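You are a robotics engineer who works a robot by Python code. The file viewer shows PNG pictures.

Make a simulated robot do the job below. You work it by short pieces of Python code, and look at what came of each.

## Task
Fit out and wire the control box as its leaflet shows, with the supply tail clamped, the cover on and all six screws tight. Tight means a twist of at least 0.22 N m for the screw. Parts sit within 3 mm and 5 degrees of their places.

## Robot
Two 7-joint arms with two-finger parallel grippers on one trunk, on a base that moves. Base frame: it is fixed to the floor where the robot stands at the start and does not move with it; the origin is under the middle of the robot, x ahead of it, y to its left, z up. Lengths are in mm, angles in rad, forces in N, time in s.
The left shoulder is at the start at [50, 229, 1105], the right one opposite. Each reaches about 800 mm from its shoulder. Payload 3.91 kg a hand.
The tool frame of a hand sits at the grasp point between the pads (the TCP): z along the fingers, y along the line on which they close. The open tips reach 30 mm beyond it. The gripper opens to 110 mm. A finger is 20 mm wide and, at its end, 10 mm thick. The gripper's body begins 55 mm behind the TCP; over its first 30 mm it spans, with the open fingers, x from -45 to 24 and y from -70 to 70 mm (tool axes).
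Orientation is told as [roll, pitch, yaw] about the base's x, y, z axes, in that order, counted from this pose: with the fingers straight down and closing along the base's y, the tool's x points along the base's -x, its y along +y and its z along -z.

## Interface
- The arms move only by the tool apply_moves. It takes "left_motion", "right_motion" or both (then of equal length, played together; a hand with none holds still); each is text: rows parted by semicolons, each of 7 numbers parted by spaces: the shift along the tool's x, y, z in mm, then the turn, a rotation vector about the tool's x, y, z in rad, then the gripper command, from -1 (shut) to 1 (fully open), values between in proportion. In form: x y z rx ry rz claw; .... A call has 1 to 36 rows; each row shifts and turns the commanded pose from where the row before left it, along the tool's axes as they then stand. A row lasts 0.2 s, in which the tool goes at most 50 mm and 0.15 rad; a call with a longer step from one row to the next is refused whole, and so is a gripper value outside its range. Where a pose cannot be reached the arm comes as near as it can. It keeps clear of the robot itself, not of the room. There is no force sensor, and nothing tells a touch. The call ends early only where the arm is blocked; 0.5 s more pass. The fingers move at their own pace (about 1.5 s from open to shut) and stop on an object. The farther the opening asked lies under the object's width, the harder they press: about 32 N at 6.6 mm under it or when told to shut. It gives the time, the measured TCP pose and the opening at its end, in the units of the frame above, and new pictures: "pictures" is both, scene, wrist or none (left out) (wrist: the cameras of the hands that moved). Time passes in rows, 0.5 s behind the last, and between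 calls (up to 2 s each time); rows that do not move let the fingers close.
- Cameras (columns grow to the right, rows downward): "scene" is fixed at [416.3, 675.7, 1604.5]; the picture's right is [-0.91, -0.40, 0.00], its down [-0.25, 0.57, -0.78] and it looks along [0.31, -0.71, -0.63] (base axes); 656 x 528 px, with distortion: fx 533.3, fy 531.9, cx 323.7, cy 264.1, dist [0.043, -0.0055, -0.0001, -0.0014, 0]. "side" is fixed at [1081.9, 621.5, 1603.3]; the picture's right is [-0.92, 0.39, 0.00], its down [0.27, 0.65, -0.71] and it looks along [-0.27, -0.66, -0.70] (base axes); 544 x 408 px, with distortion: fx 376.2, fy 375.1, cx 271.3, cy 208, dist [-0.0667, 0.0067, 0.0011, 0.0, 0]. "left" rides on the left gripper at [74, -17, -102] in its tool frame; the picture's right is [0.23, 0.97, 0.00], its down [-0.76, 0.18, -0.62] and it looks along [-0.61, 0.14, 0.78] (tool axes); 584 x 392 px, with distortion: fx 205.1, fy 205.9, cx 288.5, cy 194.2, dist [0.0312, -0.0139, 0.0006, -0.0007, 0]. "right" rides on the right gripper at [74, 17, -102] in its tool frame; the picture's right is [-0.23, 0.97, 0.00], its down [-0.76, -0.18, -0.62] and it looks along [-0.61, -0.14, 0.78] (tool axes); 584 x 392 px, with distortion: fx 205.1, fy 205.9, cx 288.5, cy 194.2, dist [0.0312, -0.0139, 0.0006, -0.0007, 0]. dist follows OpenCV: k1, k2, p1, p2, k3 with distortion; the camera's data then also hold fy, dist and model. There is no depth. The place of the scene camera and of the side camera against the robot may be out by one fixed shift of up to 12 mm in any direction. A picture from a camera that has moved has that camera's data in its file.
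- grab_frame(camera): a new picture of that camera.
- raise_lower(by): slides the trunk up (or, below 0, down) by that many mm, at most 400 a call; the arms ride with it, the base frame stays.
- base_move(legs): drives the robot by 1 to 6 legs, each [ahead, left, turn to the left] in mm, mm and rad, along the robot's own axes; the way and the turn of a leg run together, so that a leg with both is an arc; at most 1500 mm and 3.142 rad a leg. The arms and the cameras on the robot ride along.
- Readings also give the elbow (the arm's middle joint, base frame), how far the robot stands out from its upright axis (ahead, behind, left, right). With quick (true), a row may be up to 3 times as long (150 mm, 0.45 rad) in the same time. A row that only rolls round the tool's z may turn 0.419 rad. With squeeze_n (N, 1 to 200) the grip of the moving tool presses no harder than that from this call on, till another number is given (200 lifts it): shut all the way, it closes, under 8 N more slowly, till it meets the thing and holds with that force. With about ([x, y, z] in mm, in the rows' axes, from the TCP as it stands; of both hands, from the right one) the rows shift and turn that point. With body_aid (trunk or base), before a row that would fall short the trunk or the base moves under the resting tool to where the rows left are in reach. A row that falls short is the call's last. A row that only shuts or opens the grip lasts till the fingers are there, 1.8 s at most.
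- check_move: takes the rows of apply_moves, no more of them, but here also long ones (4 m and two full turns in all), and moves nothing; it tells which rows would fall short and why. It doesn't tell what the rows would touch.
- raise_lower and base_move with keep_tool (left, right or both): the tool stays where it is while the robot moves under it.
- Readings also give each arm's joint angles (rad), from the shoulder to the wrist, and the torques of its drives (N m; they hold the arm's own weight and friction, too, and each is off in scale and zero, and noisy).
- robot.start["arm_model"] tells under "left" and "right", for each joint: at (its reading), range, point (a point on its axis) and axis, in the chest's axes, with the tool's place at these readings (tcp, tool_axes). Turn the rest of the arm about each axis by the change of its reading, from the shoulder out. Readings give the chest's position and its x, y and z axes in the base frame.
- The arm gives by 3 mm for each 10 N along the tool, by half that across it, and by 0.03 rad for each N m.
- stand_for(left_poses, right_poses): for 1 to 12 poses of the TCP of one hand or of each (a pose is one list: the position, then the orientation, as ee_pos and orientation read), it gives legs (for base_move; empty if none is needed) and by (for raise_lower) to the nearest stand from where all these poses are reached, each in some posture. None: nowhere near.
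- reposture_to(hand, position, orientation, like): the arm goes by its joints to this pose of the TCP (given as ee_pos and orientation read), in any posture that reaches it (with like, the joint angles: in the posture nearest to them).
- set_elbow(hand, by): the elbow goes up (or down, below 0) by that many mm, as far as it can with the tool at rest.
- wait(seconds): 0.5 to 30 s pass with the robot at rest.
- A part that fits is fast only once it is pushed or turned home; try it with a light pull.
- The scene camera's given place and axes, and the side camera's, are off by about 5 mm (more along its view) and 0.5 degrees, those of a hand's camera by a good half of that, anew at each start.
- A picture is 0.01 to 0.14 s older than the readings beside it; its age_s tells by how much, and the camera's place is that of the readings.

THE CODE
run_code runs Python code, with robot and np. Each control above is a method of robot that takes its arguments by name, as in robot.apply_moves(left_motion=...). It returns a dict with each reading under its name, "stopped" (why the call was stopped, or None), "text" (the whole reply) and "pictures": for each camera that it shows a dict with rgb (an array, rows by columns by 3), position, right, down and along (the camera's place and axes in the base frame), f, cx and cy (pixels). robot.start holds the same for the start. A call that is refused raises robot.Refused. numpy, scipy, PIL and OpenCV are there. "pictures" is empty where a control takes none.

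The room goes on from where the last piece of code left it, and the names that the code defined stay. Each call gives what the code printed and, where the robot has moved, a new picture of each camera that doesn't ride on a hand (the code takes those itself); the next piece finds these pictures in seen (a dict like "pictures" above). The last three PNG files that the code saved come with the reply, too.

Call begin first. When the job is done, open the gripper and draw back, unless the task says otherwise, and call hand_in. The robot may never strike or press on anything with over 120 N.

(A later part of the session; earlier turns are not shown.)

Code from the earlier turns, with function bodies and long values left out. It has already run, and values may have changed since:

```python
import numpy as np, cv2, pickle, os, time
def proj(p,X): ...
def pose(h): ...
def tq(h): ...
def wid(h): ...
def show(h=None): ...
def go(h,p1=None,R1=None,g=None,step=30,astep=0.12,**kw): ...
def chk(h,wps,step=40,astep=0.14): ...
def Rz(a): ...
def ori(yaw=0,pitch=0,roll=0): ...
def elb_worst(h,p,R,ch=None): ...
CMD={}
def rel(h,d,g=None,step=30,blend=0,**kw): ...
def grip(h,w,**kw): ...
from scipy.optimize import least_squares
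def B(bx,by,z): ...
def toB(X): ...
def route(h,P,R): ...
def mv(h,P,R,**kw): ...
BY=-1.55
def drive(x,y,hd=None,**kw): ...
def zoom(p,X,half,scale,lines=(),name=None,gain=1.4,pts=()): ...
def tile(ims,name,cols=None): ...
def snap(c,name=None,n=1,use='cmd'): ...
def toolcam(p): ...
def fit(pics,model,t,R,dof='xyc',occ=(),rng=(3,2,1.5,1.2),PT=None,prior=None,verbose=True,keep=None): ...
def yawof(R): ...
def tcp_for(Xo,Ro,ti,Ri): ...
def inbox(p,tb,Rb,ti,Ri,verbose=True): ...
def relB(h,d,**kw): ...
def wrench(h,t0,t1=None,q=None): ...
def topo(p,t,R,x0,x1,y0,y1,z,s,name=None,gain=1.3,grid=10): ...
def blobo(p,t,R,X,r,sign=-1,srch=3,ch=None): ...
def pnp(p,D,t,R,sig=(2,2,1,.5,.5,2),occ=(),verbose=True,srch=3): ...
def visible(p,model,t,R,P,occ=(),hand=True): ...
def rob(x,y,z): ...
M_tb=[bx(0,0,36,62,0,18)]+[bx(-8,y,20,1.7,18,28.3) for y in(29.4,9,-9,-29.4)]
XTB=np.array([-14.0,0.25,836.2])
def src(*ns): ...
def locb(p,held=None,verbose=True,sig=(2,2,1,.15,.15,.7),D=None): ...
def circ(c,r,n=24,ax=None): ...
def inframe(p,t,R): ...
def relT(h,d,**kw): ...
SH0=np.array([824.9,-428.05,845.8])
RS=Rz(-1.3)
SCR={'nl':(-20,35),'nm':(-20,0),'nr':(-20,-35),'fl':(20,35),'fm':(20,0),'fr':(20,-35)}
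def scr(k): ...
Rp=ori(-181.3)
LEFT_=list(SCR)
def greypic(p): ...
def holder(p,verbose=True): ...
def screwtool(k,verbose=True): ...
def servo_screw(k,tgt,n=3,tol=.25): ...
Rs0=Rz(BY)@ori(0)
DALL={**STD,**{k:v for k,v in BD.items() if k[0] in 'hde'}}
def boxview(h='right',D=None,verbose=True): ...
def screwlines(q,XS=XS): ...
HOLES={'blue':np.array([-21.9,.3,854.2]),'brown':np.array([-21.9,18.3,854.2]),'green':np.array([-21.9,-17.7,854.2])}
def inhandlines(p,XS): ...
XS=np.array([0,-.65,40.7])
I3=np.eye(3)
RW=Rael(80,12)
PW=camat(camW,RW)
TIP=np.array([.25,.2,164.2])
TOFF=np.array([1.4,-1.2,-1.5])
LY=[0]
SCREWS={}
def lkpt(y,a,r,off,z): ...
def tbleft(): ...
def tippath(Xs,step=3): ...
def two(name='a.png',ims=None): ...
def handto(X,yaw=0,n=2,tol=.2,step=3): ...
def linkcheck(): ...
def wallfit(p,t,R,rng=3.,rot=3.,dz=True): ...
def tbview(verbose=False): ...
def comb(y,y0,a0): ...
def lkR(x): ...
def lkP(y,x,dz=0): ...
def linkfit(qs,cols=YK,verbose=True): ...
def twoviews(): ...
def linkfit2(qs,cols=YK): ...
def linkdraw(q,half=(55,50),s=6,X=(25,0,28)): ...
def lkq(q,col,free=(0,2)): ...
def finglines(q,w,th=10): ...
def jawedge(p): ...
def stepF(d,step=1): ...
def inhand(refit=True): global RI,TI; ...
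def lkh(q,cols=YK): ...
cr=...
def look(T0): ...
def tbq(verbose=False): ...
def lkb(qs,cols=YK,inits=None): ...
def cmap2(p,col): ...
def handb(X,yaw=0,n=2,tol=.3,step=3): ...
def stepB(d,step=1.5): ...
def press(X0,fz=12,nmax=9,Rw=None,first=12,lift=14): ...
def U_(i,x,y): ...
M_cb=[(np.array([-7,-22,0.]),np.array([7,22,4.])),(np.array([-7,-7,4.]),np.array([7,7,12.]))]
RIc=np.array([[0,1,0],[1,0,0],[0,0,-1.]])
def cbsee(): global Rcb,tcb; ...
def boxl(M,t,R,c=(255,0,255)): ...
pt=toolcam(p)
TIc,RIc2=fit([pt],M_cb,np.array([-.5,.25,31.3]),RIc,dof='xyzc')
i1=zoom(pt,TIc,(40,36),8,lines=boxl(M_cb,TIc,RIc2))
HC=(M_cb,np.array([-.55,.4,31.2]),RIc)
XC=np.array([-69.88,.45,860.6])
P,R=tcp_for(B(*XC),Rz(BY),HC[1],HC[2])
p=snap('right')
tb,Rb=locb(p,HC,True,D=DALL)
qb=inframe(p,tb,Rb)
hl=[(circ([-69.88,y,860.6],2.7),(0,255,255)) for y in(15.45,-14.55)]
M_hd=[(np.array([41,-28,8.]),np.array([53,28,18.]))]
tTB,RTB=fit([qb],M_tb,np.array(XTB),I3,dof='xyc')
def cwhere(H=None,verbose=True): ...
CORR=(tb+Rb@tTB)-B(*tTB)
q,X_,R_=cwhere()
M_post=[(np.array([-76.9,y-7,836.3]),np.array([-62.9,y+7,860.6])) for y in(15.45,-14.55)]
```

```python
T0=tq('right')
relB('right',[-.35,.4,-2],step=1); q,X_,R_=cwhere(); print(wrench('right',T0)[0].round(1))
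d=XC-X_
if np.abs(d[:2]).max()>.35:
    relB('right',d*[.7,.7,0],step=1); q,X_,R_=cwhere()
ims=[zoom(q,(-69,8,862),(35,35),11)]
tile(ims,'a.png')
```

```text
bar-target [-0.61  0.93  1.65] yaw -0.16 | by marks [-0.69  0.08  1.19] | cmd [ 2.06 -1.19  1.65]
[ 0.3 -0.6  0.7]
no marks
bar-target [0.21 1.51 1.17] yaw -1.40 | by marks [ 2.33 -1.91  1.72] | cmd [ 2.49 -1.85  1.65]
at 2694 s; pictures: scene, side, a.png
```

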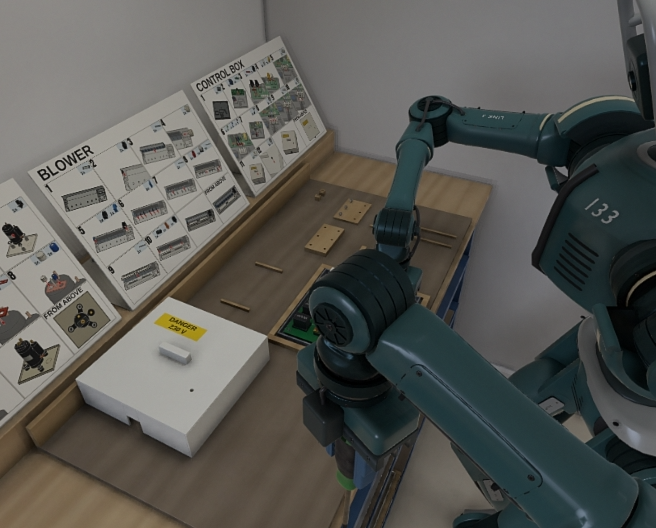

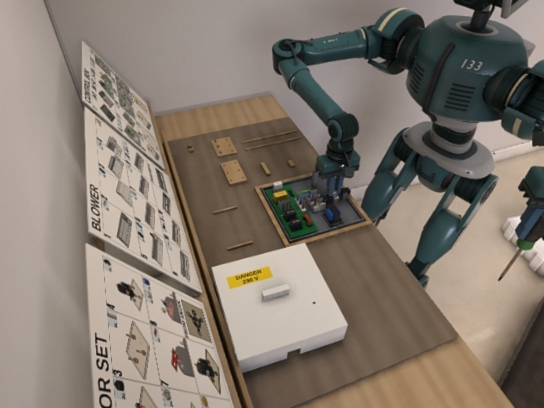

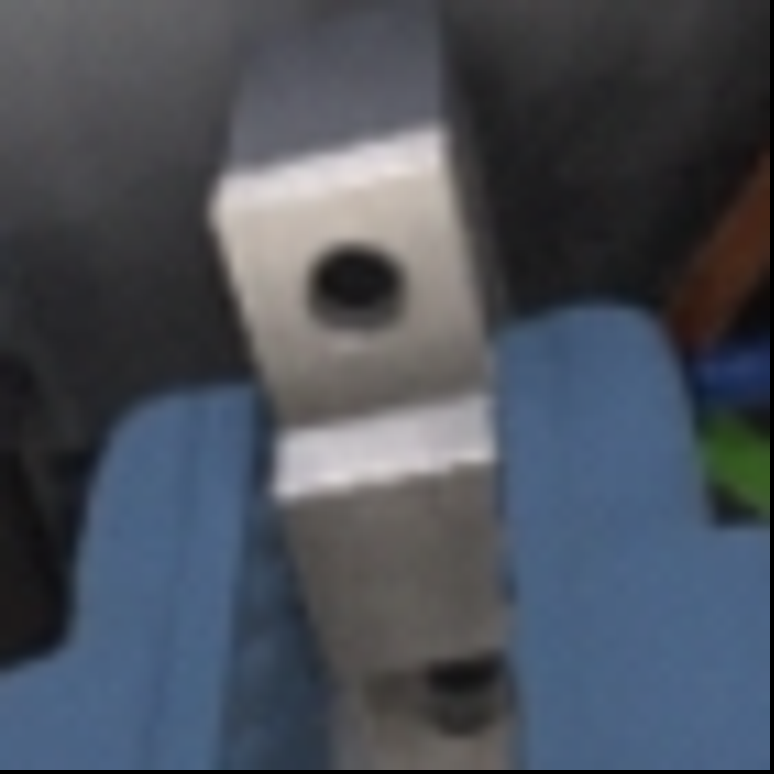

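```python
def cw2():
    p=snap('right'); t,R=fit([p],M_tb+M_hd,B(*tTB)+CORR+[.8,0,0],Rz(BY+.17)@RTB,dof='xyz',verbose=True); Rb=R@RTB.T; tb=t-Rb@tTB; X,Rr=inbox(p,tb,Rb,HC[1],HC[2],False); print((X-XC).round(2),wrench('right',T0)[0].round(1)); return inframe(p,tb,Rb),X,Rr
q,X_,R_=cw2()
rel('right',[0,0,-1.5],step=1); q,X_,R_=cw2(); ims=[zoom(q,(-69,8,862),(35,35),11)]
if wrench('right',T0)[0][2]>-2: rel('right',[0,0,-.8],step=1); q,X_,R_=cw2()
grip('right',22); robot.wait(seconds=.5); rel('right',[0,0,35],step=5); grip('right',90)
mv('right',B(-20,-17,935),Rz(BY)@ori(0))
D_nc={k:v for k,v in DALL.items() if k not in('cl','cr','h1','h2','h3')}
qv=boxview('right',D_nc); ims.append(zoom(qv,(-70,0,862),(35,35),11,lines=boxl(M_cb,XC,I3))); tile(ims,'a.png',2)
```

```text
fit t [668.6  -54.36 837.26] n 389 / 751 res 0.32
[-0.3   0.21  0.66] [ 0.7 -1.5  1.2]
fit t [668.41 -53.87 836.15] n 393 / 751 res 0.32
[-0.08 -0.27  0.57] [ 1.1  1.2 -3.5]
pnp 5 marks, shift [ 1.88 -0.85  1.08  0.02 -0.02 -0.01] max res 0.14 []
at 2702 s; pictures: scene, side, a.png
```

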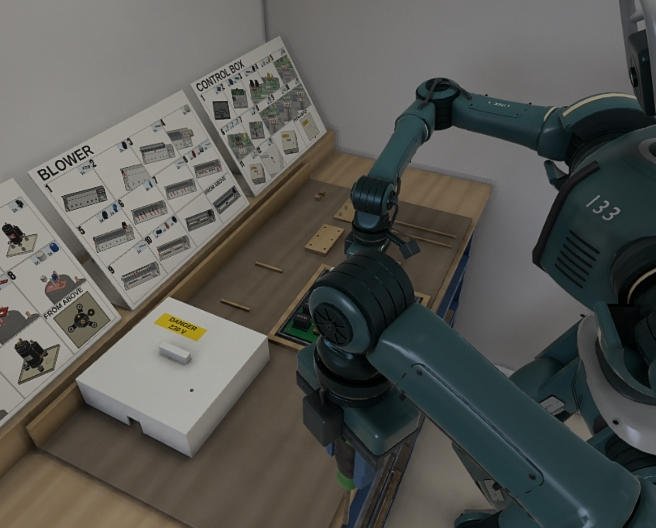

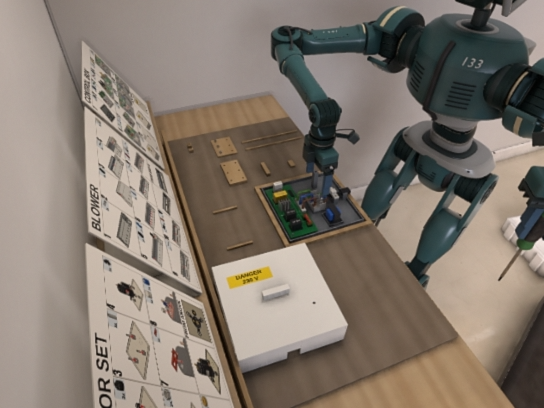

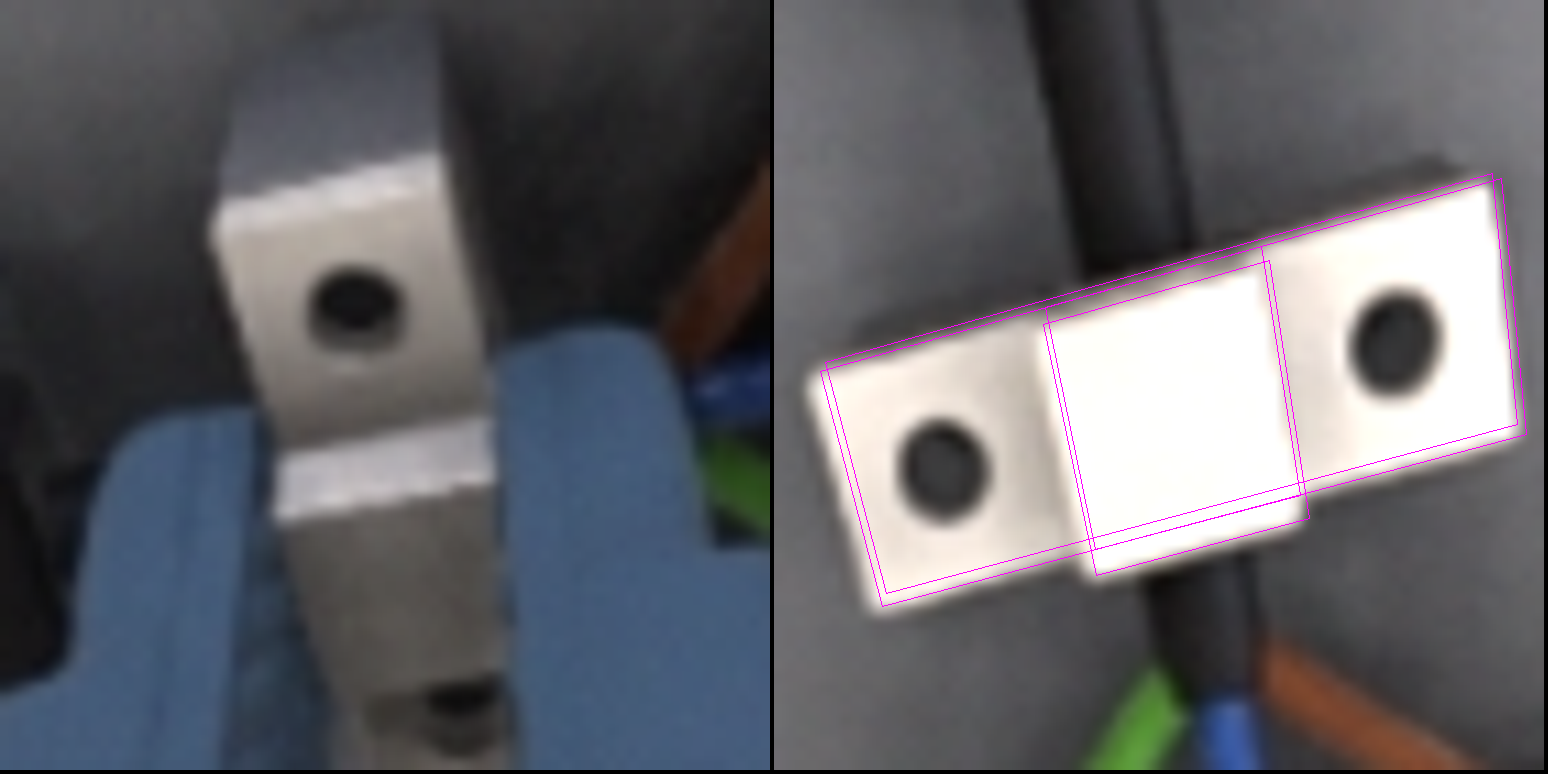

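```python
ims=[]
for y in(15.2,-14.8):
    go('right',B(-69.9+71-3,y-16.6,921),Rz(BY)@ori(0),step=8); v=boxview('right',D_nc); print(v['position'].round(1))
    v['rgb']=snap('right',n=4)['rgb']
    g=dict(v); g['rgb']=(255*(v['rgb']/255.)**.55).astype(np.uint8)
    ims.append(topo(g,np.zeros(3),I3,-80,-60,y-10,y+10,864.6,30,gain=1.0,grid=2))
tile(ims,'a.png',2)
```

```text
pnp 7 marks, shift [ 2.51 -0.    0.36 -0.    0.01 -0.12] max res 0.17 []
[ -75.9   15.  1021.5]
pnp 6 marks, shift [ 1.94 -1.21 -0.23 -0.    0.06 -0.14] max res 0.29 []
[ -75.6  -13.5 1022.5]
at 2704 s; pictures: scene, side, a.png
```

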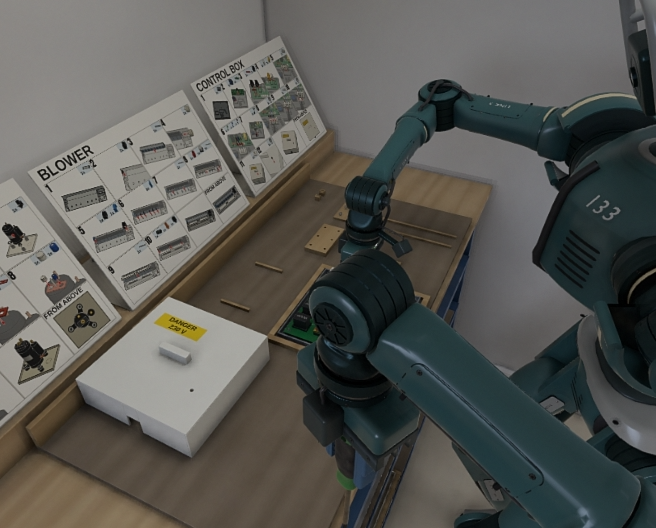

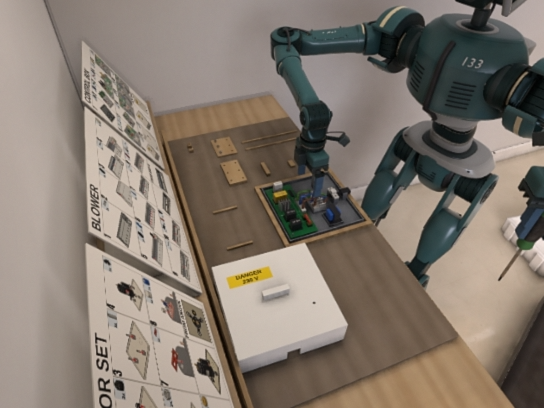

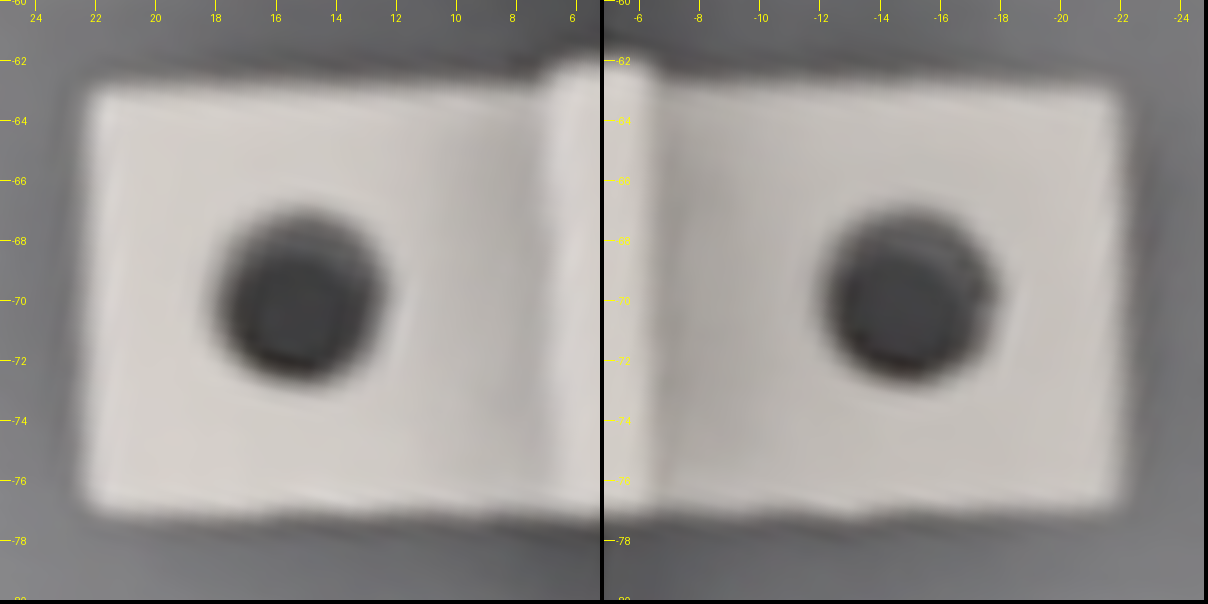

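```python
grip('right',0,squeeze_n=200)
DALL_full=dict(DALL); DALL={**D_nc,'ca':(np.array([-69.8,15.2,14.6]),2.9,-1,None),'cb':(np.array([-69.8,-14.9,14.6]),2.9,-1,None)}
go('right',B(-69.9,.25,935),Rz(BY)@ori(0),step=10)
DALL=D_nc
q=press([-69.9,.25,872.6],12,lift=30)
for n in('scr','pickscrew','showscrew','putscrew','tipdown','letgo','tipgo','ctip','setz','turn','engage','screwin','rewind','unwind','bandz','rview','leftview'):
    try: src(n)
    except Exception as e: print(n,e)
print(SCREWS, PW, RW, LY, TIP, TOFF, LEFT_, XS, HOLES)
```

```text
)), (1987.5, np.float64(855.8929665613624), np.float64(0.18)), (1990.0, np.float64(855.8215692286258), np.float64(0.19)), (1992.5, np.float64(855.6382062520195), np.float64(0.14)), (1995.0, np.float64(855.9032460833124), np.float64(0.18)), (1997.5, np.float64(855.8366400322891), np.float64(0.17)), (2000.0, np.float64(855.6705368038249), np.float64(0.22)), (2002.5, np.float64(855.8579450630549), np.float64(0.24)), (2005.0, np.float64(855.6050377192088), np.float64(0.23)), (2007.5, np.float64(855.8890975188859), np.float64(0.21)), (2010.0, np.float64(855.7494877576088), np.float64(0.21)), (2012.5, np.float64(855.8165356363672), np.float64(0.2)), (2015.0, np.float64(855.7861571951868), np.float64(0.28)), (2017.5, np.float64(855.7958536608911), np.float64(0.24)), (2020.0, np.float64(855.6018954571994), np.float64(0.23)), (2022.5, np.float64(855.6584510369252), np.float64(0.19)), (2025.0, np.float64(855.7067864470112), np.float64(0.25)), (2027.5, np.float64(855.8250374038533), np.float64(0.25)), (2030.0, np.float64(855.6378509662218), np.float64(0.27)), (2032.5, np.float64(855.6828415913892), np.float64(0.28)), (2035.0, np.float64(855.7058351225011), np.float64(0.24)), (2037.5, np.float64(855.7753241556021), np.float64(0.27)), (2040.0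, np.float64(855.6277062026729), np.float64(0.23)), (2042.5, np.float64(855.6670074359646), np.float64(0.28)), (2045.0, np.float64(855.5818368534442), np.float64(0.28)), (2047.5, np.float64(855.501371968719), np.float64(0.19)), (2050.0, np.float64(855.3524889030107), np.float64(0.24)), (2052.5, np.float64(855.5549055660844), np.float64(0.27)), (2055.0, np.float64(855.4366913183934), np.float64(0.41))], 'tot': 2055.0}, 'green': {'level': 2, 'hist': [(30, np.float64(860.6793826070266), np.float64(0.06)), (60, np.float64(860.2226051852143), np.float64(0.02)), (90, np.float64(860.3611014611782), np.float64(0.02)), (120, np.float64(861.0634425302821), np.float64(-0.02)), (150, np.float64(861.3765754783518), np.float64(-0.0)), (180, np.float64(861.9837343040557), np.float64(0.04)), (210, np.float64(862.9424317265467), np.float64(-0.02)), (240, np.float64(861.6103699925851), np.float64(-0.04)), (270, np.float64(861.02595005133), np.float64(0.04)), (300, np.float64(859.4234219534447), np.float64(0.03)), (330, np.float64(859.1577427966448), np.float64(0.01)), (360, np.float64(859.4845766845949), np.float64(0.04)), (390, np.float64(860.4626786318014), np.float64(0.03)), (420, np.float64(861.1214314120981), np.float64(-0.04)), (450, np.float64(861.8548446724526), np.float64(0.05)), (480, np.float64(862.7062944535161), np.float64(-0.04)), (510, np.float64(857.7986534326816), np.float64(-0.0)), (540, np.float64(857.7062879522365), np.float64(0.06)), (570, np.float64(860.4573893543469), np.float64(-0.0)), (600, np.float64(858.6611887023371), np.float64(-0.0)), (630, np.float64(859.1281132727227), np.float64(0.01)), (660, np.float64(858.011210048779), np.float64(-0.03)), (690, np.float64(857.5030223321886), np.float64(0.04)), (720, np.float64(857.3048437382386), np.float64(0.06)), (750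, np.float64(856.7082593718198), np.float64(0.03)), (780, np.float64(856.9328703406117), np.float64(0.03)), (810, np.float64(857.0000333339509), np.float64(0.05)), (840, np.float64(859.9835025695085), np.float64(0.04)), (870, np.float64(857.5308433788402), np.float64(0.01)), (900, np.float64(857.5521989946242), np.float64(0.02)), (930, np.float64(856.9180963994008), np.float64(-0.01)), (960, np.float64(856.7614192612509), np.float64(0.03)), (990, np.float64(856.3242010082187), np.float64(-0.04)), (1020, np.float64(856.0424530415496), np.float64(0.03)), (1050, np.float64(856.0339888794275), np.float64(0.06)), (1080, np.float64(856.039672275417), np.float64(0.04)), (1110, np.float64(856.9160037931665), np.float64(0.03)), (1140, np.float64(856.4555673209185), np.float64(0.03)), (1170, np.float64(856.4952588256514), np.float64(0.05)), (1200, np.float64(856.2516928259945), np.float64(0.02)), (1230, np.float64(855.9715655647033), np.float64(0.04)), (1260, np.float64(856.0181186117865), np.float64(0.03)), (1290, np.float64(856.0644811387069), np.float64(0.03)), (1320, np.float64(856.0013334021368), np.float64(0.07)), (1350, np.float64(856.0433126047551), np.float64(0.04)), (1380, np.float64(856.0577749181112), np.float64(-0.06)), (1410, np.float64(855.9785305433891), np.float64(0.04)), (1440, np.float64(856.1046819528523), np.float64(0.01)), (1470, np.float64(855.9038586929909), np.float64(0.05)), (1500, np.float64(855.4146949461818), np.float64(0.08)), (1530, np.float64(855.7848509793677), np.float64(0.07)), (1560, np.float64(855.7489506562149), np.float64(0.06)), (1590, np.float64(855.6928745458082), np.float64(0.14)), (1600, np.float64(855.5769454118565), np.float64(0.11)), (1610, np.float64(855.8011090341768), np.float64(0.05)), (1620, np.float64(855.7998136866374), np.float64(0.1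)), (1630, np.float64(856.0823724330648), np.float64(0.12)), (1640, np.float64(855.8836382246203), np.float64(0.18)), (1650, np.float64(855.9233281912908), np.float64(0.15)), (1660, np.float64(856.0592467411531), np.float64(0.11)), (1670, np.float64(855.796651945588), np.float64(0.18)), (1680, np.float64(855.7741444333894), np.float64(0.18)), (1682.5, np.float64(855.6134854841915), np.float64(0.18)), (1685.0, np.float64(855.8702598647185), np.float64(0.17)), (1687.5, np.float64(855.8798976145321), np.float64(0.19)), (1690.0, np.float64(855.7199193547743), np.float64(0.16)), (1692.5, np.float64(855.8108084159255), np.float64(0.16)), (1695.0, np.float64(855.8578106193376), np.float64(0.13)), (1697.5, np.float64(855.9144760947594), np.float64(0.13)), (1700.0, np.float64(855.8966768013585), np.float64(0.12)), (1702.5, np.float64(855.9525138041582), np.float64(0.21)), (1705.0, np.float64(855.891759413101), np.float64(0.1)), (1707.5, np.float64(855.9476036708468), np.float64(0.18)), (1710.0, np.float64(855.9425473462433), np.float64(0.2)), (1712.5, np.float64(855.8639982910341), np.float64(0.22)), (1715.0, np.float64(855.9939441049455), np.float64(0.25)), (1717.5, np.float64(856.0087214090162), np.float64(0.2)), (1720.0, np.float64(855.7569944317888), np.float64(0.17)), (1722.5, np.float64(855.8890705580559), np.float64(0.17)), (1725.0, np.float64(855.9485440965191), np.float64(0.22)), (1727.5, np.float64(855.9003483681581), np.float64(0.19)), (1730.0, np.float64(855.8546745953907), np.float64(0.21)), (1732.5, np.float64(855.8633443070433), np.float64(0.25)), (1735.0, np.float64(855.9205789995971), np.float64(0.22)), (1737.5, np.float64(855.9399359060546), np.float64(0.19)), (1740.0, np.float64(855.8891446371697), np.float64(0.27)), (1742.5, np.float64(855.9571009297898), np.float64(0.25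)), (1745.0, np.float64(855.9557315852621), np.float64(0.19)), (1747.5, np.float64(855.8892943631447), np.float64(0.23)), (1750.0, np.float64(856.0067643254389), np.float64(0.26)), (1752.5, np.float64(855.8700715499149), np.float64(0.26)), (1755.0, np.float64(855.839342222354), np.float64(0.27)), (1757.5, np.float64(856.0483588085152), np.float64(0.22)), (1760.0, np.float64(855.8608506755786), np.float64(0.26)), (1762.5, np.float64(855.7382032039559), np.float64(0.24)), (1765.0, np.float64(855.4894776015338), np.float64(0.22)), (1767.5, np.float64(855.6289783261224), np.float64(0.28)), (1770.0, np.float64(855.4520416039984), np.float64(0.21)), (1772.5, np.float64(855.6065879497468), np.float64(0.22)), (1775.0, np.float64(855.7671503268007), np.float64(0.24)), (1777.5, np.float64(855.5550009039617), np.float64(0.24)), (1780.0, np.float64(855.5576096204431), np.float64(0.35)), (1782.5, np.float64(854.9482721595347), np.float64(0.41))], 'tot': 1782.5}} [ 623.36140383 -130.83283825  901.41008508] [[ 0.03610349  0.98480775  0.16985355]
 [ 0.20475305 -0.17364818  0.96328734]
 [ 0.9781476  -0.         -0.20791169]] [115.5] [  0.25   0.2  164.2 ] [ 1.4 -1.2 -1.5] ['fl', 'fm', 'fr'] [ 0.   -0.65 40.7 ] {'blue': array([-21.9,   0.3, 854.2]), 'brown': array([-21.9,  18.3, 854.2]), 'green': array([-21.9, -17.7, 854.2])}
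at 2713 s; pictures: scene, side
```

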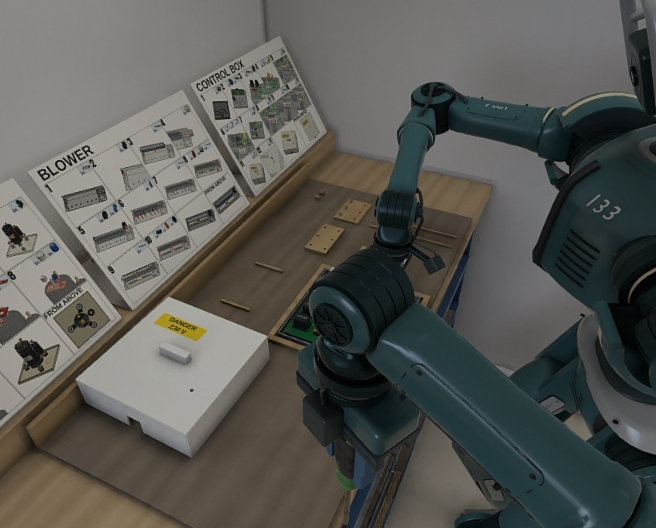

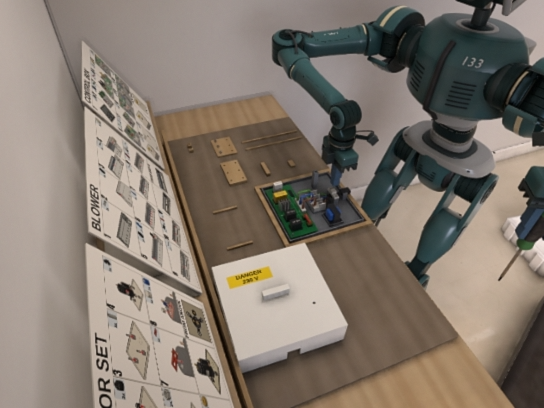

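```python
print((q['tcp']-[-69.9,.25,872.6+29]).round(2),q['lag'])
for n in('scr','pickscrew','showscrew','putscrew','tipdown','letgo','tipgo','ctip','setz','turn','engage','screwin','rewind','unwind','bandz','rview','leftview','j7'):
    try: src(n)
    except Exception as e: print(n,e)
print(SCR, yawof(Rs0@ori(0).T))
```

```text
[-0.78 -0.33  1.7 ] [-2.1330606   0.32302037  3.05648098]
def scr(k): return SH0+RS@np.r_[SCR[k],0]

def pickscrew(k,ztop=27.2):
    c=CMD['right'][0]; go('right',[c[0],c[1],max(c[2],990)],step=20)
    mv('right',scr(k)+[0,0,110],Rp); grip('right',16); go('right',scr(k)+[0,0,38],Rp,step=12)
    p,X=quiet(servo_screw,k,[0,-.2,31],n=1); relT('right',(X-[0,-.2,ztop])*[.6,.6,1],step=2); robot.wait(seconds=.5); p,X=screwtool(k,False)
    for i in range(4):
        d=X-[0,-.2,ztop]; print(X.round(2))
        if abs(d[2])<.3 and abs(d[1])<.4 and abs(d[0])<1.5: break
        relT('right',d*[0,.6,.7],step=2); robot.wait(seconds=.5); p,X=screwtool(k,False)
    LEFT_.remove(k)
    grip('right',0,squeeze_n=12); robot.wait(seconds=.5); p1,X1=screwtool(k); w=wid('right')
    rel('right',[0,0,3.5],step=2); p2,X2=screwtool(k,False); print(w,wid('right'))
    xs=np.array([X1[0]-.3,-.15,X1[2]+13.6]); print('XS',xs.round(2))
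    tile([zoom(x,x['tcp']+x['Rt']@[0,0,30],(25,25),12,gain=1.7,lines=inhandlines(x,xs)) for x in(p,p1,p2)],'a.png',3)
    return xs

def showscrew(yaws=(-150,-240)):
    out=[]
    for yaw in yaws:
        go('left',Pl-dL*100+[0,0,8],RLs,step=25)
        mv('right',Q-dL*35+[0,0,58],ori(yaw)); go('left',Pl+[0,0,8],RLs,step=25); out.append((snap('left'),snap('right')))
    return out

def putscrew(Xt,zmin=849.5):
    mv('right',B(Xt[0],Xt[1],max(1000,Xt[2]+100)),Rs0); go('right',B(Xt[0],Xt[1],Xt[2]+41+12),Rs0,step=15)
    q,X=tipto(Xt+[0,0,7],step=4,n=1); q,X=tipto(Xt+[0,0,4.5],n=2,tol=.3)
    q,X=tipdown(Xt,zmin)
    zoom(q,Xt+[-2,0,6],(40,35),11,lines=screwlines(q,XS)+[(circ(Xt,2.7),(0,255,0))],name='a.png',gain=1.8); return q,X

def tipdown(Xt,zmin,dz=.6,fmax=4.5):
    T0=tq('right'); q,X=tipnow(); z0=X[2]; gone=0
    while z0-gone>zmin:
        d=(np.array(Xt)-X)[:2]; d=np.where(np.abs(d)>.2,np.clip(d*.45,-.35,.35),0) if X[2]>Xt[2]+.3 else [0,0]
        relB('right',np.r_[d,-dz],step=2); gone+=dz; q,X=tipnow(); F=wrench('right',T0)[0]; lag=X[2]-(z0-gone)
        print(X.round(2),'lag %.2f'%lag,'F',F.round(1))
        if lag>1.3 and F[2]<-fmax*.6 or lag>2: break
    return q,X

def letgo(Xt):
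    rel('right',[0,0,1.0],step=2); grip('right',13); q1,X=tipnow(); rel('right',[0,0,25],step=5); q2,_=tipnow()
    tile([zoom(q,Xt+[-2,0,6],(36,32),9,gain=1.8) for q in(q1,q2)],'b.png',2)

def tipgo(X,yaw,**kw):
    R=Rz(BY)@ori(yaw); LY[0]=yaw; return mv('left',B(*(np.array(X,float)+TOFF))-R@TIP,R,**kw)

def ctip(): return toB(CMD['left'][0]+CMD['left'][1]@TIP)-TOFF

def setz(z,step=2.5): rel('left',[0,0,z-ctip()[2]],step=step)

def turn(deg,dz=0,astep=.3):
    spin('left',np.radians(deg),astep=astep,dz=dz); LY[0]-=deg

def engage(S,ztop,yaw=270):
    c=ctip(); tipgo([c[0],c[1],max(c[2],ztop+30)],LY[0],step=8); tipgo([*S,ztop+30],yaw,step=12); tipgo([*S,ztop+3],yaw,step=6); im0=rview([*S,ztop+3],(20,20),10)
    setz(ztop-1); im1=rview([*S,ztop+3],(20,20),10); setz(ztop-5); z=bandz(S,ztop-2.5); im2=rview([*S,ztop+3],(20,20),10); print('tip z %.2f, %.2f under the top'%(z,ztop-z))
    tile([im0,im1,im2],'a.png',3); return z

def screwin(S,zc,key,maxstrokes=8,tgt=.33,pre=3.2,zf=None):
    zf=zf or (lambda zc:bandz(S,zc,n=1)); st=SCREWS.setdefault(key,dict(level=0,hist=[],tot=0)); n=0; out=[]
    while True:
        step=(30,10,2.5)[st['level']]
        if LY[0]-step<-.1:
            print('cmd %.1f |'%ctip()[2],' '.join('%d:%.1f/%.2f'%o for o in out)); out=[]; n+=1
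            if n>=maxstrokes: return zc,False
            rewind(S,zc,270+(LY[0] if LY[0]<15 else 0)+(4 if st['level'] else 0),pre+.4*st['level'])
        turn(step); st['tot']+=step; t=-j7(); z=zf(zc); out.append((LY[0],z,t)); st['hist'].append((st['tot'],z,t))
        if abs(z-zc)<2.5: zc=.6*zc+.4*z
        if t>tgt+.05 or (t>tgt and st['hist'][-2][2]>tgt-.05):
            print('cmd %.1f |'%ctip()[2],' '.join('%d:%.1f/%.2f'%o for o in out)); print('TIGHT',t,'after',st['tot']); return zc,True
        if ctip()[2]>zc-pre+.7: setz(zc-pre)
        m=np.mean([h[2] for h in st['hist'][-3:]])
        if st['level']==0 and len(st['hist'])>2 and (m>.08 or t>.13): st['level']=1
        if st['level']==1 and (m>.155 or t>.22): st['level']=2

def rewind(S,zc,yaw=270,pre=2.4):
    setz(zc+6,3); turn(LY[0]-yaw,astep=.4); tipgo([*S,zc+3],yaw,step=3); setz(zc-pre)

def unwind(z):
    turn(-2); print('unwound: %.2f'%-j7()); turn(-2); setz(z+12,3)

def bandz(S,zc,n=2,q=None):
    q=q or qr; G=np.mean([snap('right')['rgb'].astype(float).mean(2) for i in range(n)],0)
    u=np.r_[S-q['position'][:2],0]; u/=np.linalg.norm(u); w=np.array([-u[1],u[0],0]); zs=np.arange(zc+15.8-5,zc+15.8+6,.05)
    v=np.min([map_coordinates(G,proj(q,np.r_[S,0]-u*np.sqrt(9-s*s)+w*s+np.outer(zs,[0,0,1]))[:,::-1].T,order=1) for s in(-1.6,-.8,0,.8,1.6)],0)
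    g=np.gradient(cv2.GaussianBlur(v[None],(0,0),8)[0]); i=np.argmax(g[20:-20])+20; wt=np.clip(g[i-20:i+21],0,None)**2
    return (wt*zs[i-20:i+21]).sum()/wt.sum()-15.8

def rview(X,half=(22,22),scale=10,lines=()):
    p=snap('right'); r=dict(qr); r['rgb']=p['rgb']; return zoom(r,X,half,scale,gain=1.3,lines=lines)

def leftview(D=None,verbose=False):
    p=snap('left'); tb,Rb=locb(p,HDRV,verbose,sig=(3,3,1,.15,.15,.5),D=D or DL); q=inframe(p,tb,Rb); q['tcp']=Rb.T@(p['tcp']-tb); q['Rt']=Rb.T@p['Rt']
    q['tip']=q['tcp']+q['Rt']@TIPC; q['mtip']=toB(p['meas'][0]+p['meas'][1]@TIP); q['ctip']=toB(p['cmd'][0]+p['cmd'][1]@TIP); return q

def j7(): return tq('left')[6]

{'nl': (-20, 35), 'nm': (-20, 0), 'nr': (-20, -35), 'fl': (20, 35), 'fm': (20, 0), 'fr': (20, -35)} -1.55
at 2713 s; pictures: none, as the robot has not moved
```

```python
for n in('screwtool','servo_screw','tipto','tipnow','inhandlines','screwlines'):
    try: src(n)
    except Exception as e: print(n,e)
print('Rp yaw',yawof(Rp@ori(0).T),Rp[:,2],scr('fl'),scr('fr'),yawof(RS))
P0_=B(-69.9+1.8,.25-.7,872.6+29+6); go('right',P0_,Rz(BY)@ori(0),step=6); T0=tq('right')
for i in range(9):
    rel('right',[0,0,-3 if i==0 else -1.2],step=2); F=wrench('right',T0)[0]; print('%.1f %.1f %.1f'%(CMD['right'][0][2]-29,pose('right')[0][2]-29,F[2]),end=' | ')
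    if F[2]<-12: break
rel('right',[0,0,15],step=3); go('right',CMD['right'][0]*[1,1,0]+[0,0,990],step=15)
print(); print(chk('right',route('right',scr('fl')+[0,0,110],Rp)+[(scr('fl')+[0,0,26],Rp),(scr('fr')+[0,0,26],Rp)]), elb_worst('right',scr('fr')+[0,0,26],Rp))
```

```text
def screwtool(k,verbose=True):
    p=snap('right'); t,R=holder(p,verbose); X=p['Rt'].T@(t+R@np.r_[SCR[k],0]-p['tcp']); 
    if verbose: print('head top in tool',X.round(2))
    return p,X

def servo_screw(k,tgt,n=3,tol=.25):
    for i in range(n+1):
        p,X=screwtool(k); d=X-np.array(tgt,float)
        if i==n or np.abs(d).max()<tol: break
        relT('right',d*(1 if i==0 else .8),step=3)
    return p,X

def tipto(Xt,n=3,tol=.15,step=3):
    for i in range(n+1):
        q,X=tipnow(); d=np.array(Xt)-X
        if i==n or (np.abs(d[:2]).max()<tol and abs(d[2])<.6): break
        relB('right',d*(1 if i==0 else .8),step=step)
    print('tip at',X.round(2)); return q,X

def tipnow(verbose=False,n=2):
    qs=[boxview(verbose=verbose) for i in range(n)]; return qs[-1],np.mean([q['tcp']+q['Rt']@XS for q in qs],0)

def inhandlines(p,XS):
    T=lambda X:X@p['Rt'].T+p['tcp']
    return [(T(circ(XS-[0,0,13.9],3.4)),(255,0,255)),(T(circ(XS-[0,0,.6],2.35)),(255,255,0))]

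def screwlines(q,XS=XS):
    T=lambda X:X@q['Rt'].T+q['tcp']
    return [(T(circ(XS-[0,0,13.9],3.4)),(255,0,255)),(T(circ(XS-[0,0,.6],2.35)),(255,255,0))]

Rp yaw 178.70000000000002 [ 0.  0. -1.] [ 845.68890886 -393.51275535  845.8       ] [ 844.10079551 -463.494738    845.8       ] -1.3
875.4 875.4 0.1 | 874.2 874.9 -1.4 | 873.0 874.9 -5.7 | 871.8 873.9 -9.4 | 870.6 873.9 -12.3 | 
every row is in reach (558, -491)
at 2720 s; pictures: scene, side
```

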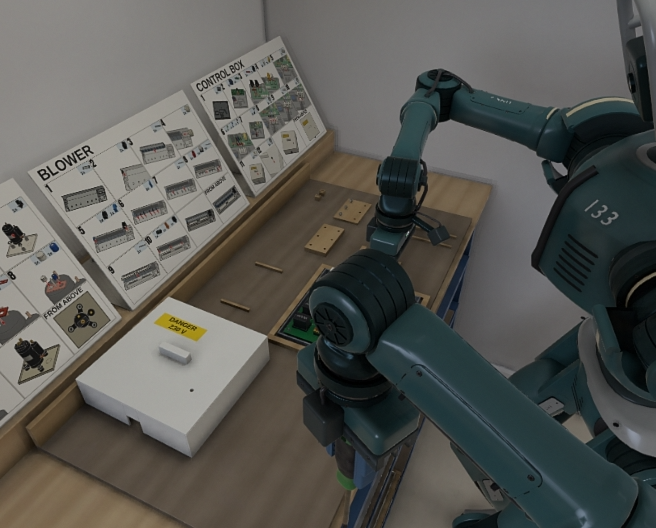

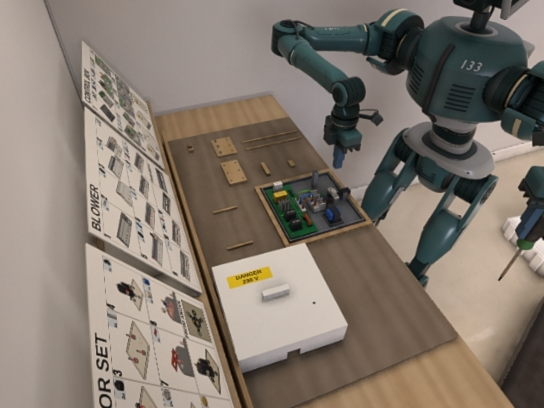

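```python
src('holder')
mv('right',scr('fl')+[0,0,130],Rp); grip('right',16); go('right',scr('fl')+[0,-0,42],Rp,step=12)
p=snap('right'); t,R=holder(p,True); print(t-SH0,yawof(R))
ln=[(circ(t+R@np.r_[SCR[k],0 if k in LEFT_ else -3.8],4.7 if k in LEFT_ else 2.7),(255,0,255)) for k in SCR]
im=zoom(p,SH0+[5,10,0],(110,75),6,lines=ln,name='a.png')
```

```text
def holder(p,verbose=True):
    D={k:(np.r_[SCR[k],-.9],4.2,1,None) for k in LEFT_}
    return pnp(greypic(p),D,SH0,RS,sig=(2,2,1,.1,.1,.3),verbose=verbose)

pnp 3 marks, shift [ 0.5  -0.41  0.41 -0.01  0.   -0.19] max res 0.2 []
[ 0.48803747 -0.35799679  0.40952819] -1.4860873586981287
at 2728 s; pictures: scene, side, a.png
```

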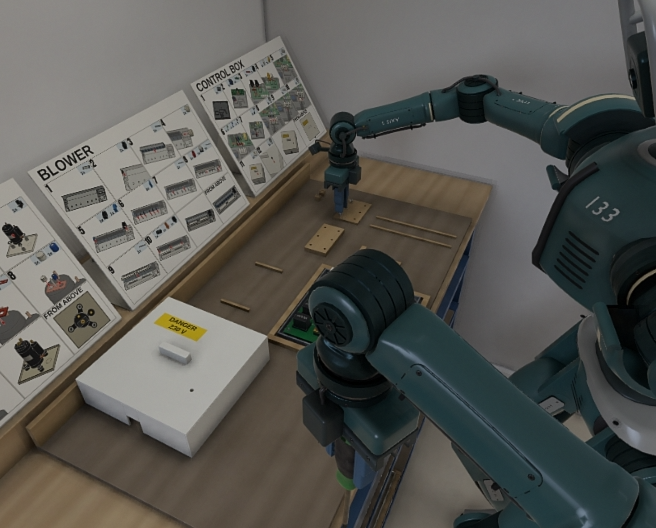

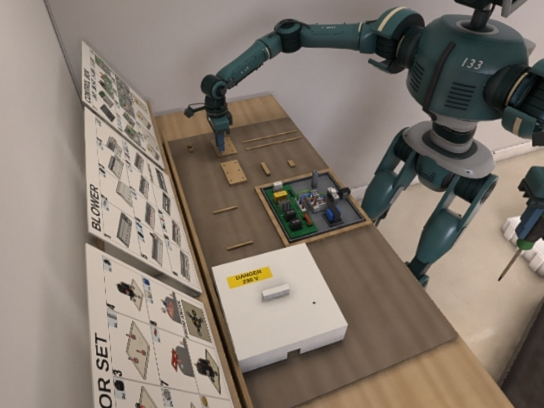

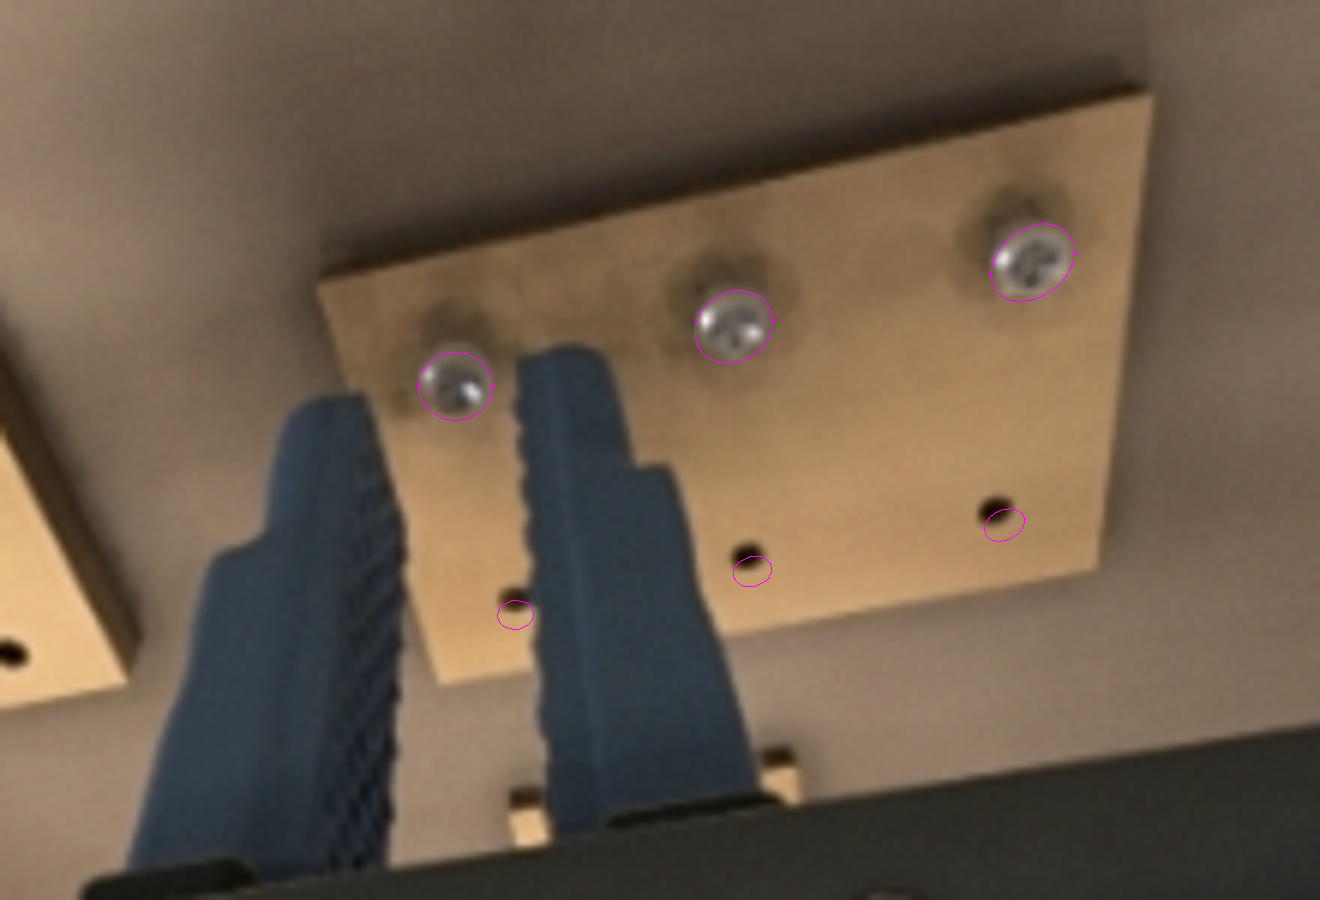

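```python
best=[]
for zz in np.arange(-10,-5,.25):
    e=[]
    for k in('nm','nr'):
        o=blobo(p,t,R,np.r_[SCR[k],zz],2.5,-1,3,None); e.append(o[0]-proj(p,t+R@np.r_[SCR[k],zz])[0])
    best.append((np.abs(e).mean(),zz,np.round(e,2).tolist()))
print(min(best)); ZH=min(best)[1]
def holder(p,verbose=True):
    D={k:(np.r_[SCR[k],-.9],4.2,1,None) for k in LEFT_}; g=greypic(p)
    t,R=pnp(g,D,SH0,RS,sig=(2,2,1,.1,.1,.3),verbose=False) if D else (SH0,RS)
    ob=[]
    for k in SCR:
        X=np.r_[SCR[k],-.9] if k in LEFT_ else np.r_[SCR[k],ZH]
        if k==HELD[0]: continue
        if not visible(p,[],t,R,X+np.array([[0,0,0],[1,0,0],[-1,0,0],[0,1,0],[0,-1,0]])*3.5,[]).all(): continue
        o=blobo(g,t,R,X,4.2,1,2,None) if k in LEFT_ else blobo(p,t,R,X,2.5,-1,2.5,None)
        if o is not None and o[2]>1.5: ob.append((k,X,o[0]))
    Xs=np.array([o[1] for o in ob]); U=np.array([o[2] for o in ob])
    def f(x):
        e=(proj(p,Xs@(RS@Rz(x[3])).T+SH0+x[:3])-U)/.3; e=e/np.sqrt(np.sqrt(1+(e**2).sum(1)/6))[:,None]; return np.r_[e.ravel(),x/[2,2,1.2,.3]]
    x=least_squares(f,np.r_[t-SH0,0]).x
    if verbose: print('holder',[o[0] for o in ob],x.round(2),np.abs(f(x)[:-4]).max().round(1))
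    return SH0+x[:3],RS@Rz(x[3])
HELD=[None]
def pickscrew(k,ztop=25.6,xo=0,approach=True):
    HELD[0]=None
    if approach:
        c=CMD['right'][0]; go('right',[c[0],c[1],max(c[2],990)],step=20)
        mv('right',scr(k)+[0,0,110],Rp); grip('right',16); go('right',scr(k)+[0,0,38]-Rp@[xo,0,0],Rp,step=12)
    p,X=servo_screw(k,[xo,.1,31],n=1); relT('right',(X-[xo,.1,ztop])*[.6,.6,1],step=2); robot.wait(seconds=.5); p,X=screwtool(k,False)
    for i in range(4):
        d=X-[xo,.1,ztop]; print(X.round(2))
        if abs(d[2])<.35 and abs(d[1])<.4 and abs(d[0])<.7: break
        relT('right',d*[.6,.6,.7],step=2); robot.wait(seconds=.5); p,X=screwtool(k,False)
    LEFT_.remove(k); HELD[0]=k
    grip('right',0,squeeze_n=12); robot.wait(seconds=.5); p1,X1=screwtool(k); w=wid('right')
    rel('right',[0,0,3.5],step=2); rel('right',[0,0,16],step=4); p2=snap('right',n=3); print(w,wid('right'))
    xs=np.array([X1[0],.1,X1[2]+13.6]); print('XS',xs.round(2))
    tile([zoom(x,x['tcp']+x['Rt']@[xo,0,30],(22,22),13,gain=1.7,lines=inhandlines(x,xs)) for x in(p,p1,p2)],'a.png',3)
    return xs
XS=pickscrew('fl',25.8,xo=4,approach=False)
```

```text
(np.float64(0.05988305530365068), np.float64(-7.5), [[-0.07, -0.03], [-0.11, -0.03]])
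holder ['nr', 'fl', 'fm', 'fr'] [ 0.42 -0.32  0.27 -0.19] 0.6
head top in tool [ 1.19  0.28 41.76]
holder ['nr', 'fl', 'fm', 'fr'] [-0.21 -0.56 -0.46 -0.24] 1.3
head top in tool [ 3.16  0.49 31.76]
[ 3.47 -0.76 25.69]
[ 4.28  0.22 25.54]
holder ['nm', 'nr', 'fm', 'fr'] [-0.42 -0.23 -0.29 -0.26] 1.0
head top in tool [ 3.72  0.28 25.86]
8.0 8.0
XS [ 3.72  0.1  39.46]
at 2735 s; pictures: scene, side, a.png
```

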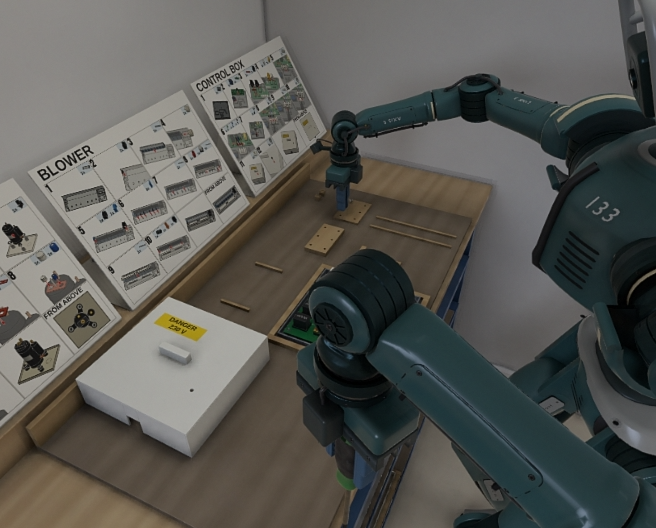

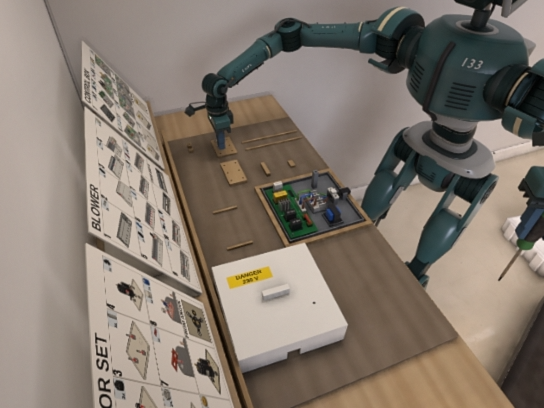

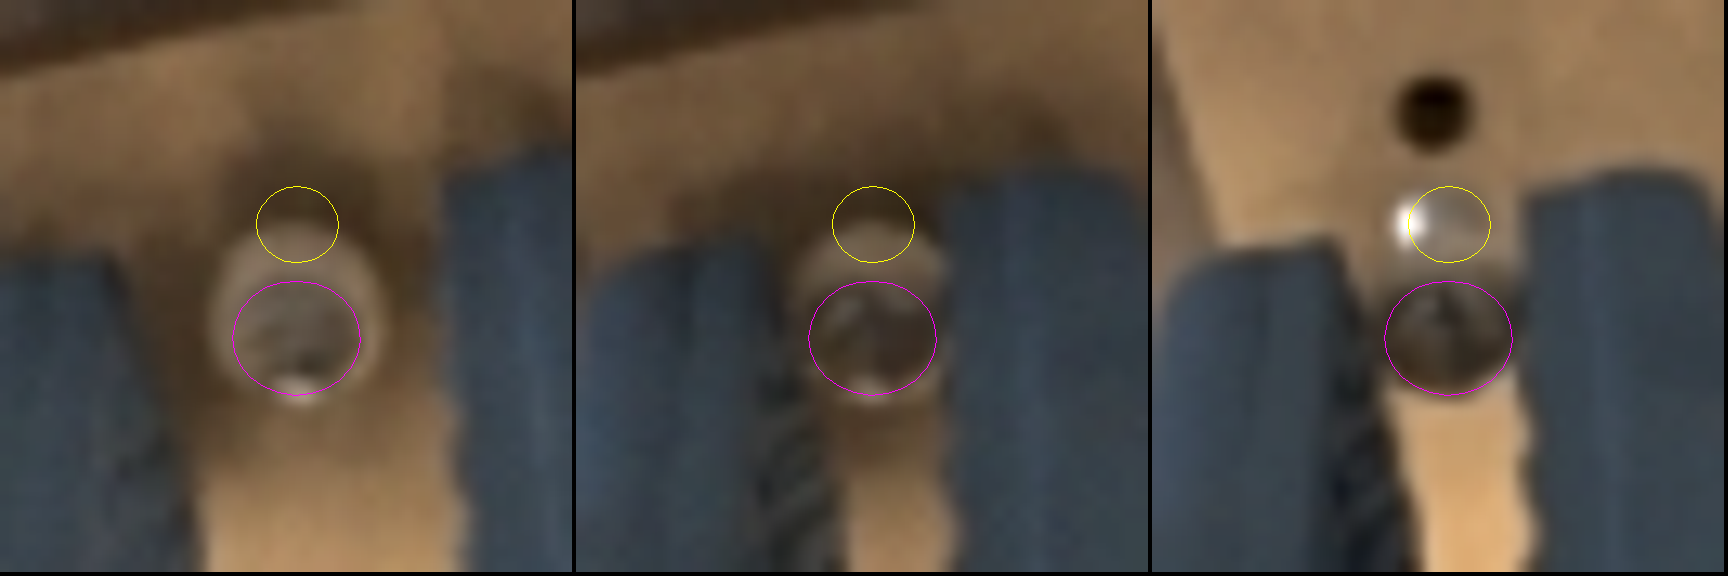

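```python
XS=np.array([3.72,-.15,39.46]); Rs9=Rz(BY)@ori(-90)
rel('right',[0,0,120],step=25)
HB=np.array([-69.8,-14.9,865.1]); HA_=np.array([-69.8,15.2,865.1])
def tipP(X): return B(*X)+CORR+[.8,.4,-.3]-Rs9@XS
mv('right',tipP(HB+[0,0,90]),Rs9); go('right',tipP(HB+[0,0,16]),Rs9,step=12)
XC2=np.array([-69.8,.15,861.1])
M_loc=[(lo+XC2,hi+XC2) for lo,hi in M_cb]+[(lo+tTB,hi+tTB) for lo,hi in M_tb+M_hd]
def barview(verbose=False,n=2):
    p=snap('right',n=n); R0b=Rz(BY); t0=B(0,0,0)+CORR+[.8,.4,-.3]
    occ=[(np.array([-10,-10,10.])+XS*[1,1,0],np.array([10,10,39.5]))]
    t,R=fit([p],M_loc,t0,R0b,dof='xyz',verbose=verbose)
    tb,Rb=pnp(p,{'a':(np.array([0,15.05,4.]),2.9,-1,None)} if HOLE[0]<0 else {'b':(np.array([0,-15.05,4.]),2.9,-1,None)},t+R@XC2,R,sig=(.3,.3,.01,.01,.01,.01),verbose=verbose,srch=1.5)
    tl,Rl=fit([p],M_cb,t+R@XC2,R,dof='xy',verbose=verbose)
    t=(tl+tb)/2-R@XC2
    q=inframe(p,t,R); q['tcp']=R.T@(p['tcp']-t); q['Rt']=R.T@p['Rt']; return q
HOLE=[-1]
q=barview(True); X_=q['tcp']+q['Rt']@XS; print(X_-HB)
im=zoom(q,HB+[0,8,6],(40,38),12,lines=screwlines(q,XS)+[(circ(HB,2.9),(0,255,0)),(circ(HA_,2.9),(0,255,0))]+boxl(M_cb,XC2,I3,(0,255,255)),name='a.png',gain=1.3)
```

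```text
fit t [682.4  -53.76   0.05] n 470 / 966 res 0.34
pnp 1 marks, shift [-0.14  0.41 -0.    0.    0.    0.  ] max res 0.28 []
fit t [612.6  -51.25 861.15] n 119 / 217 res 0.33
[-0.95052801 -1.94547708 16.05525411]
at 2742 s; pictures: scene, side, a.png
```

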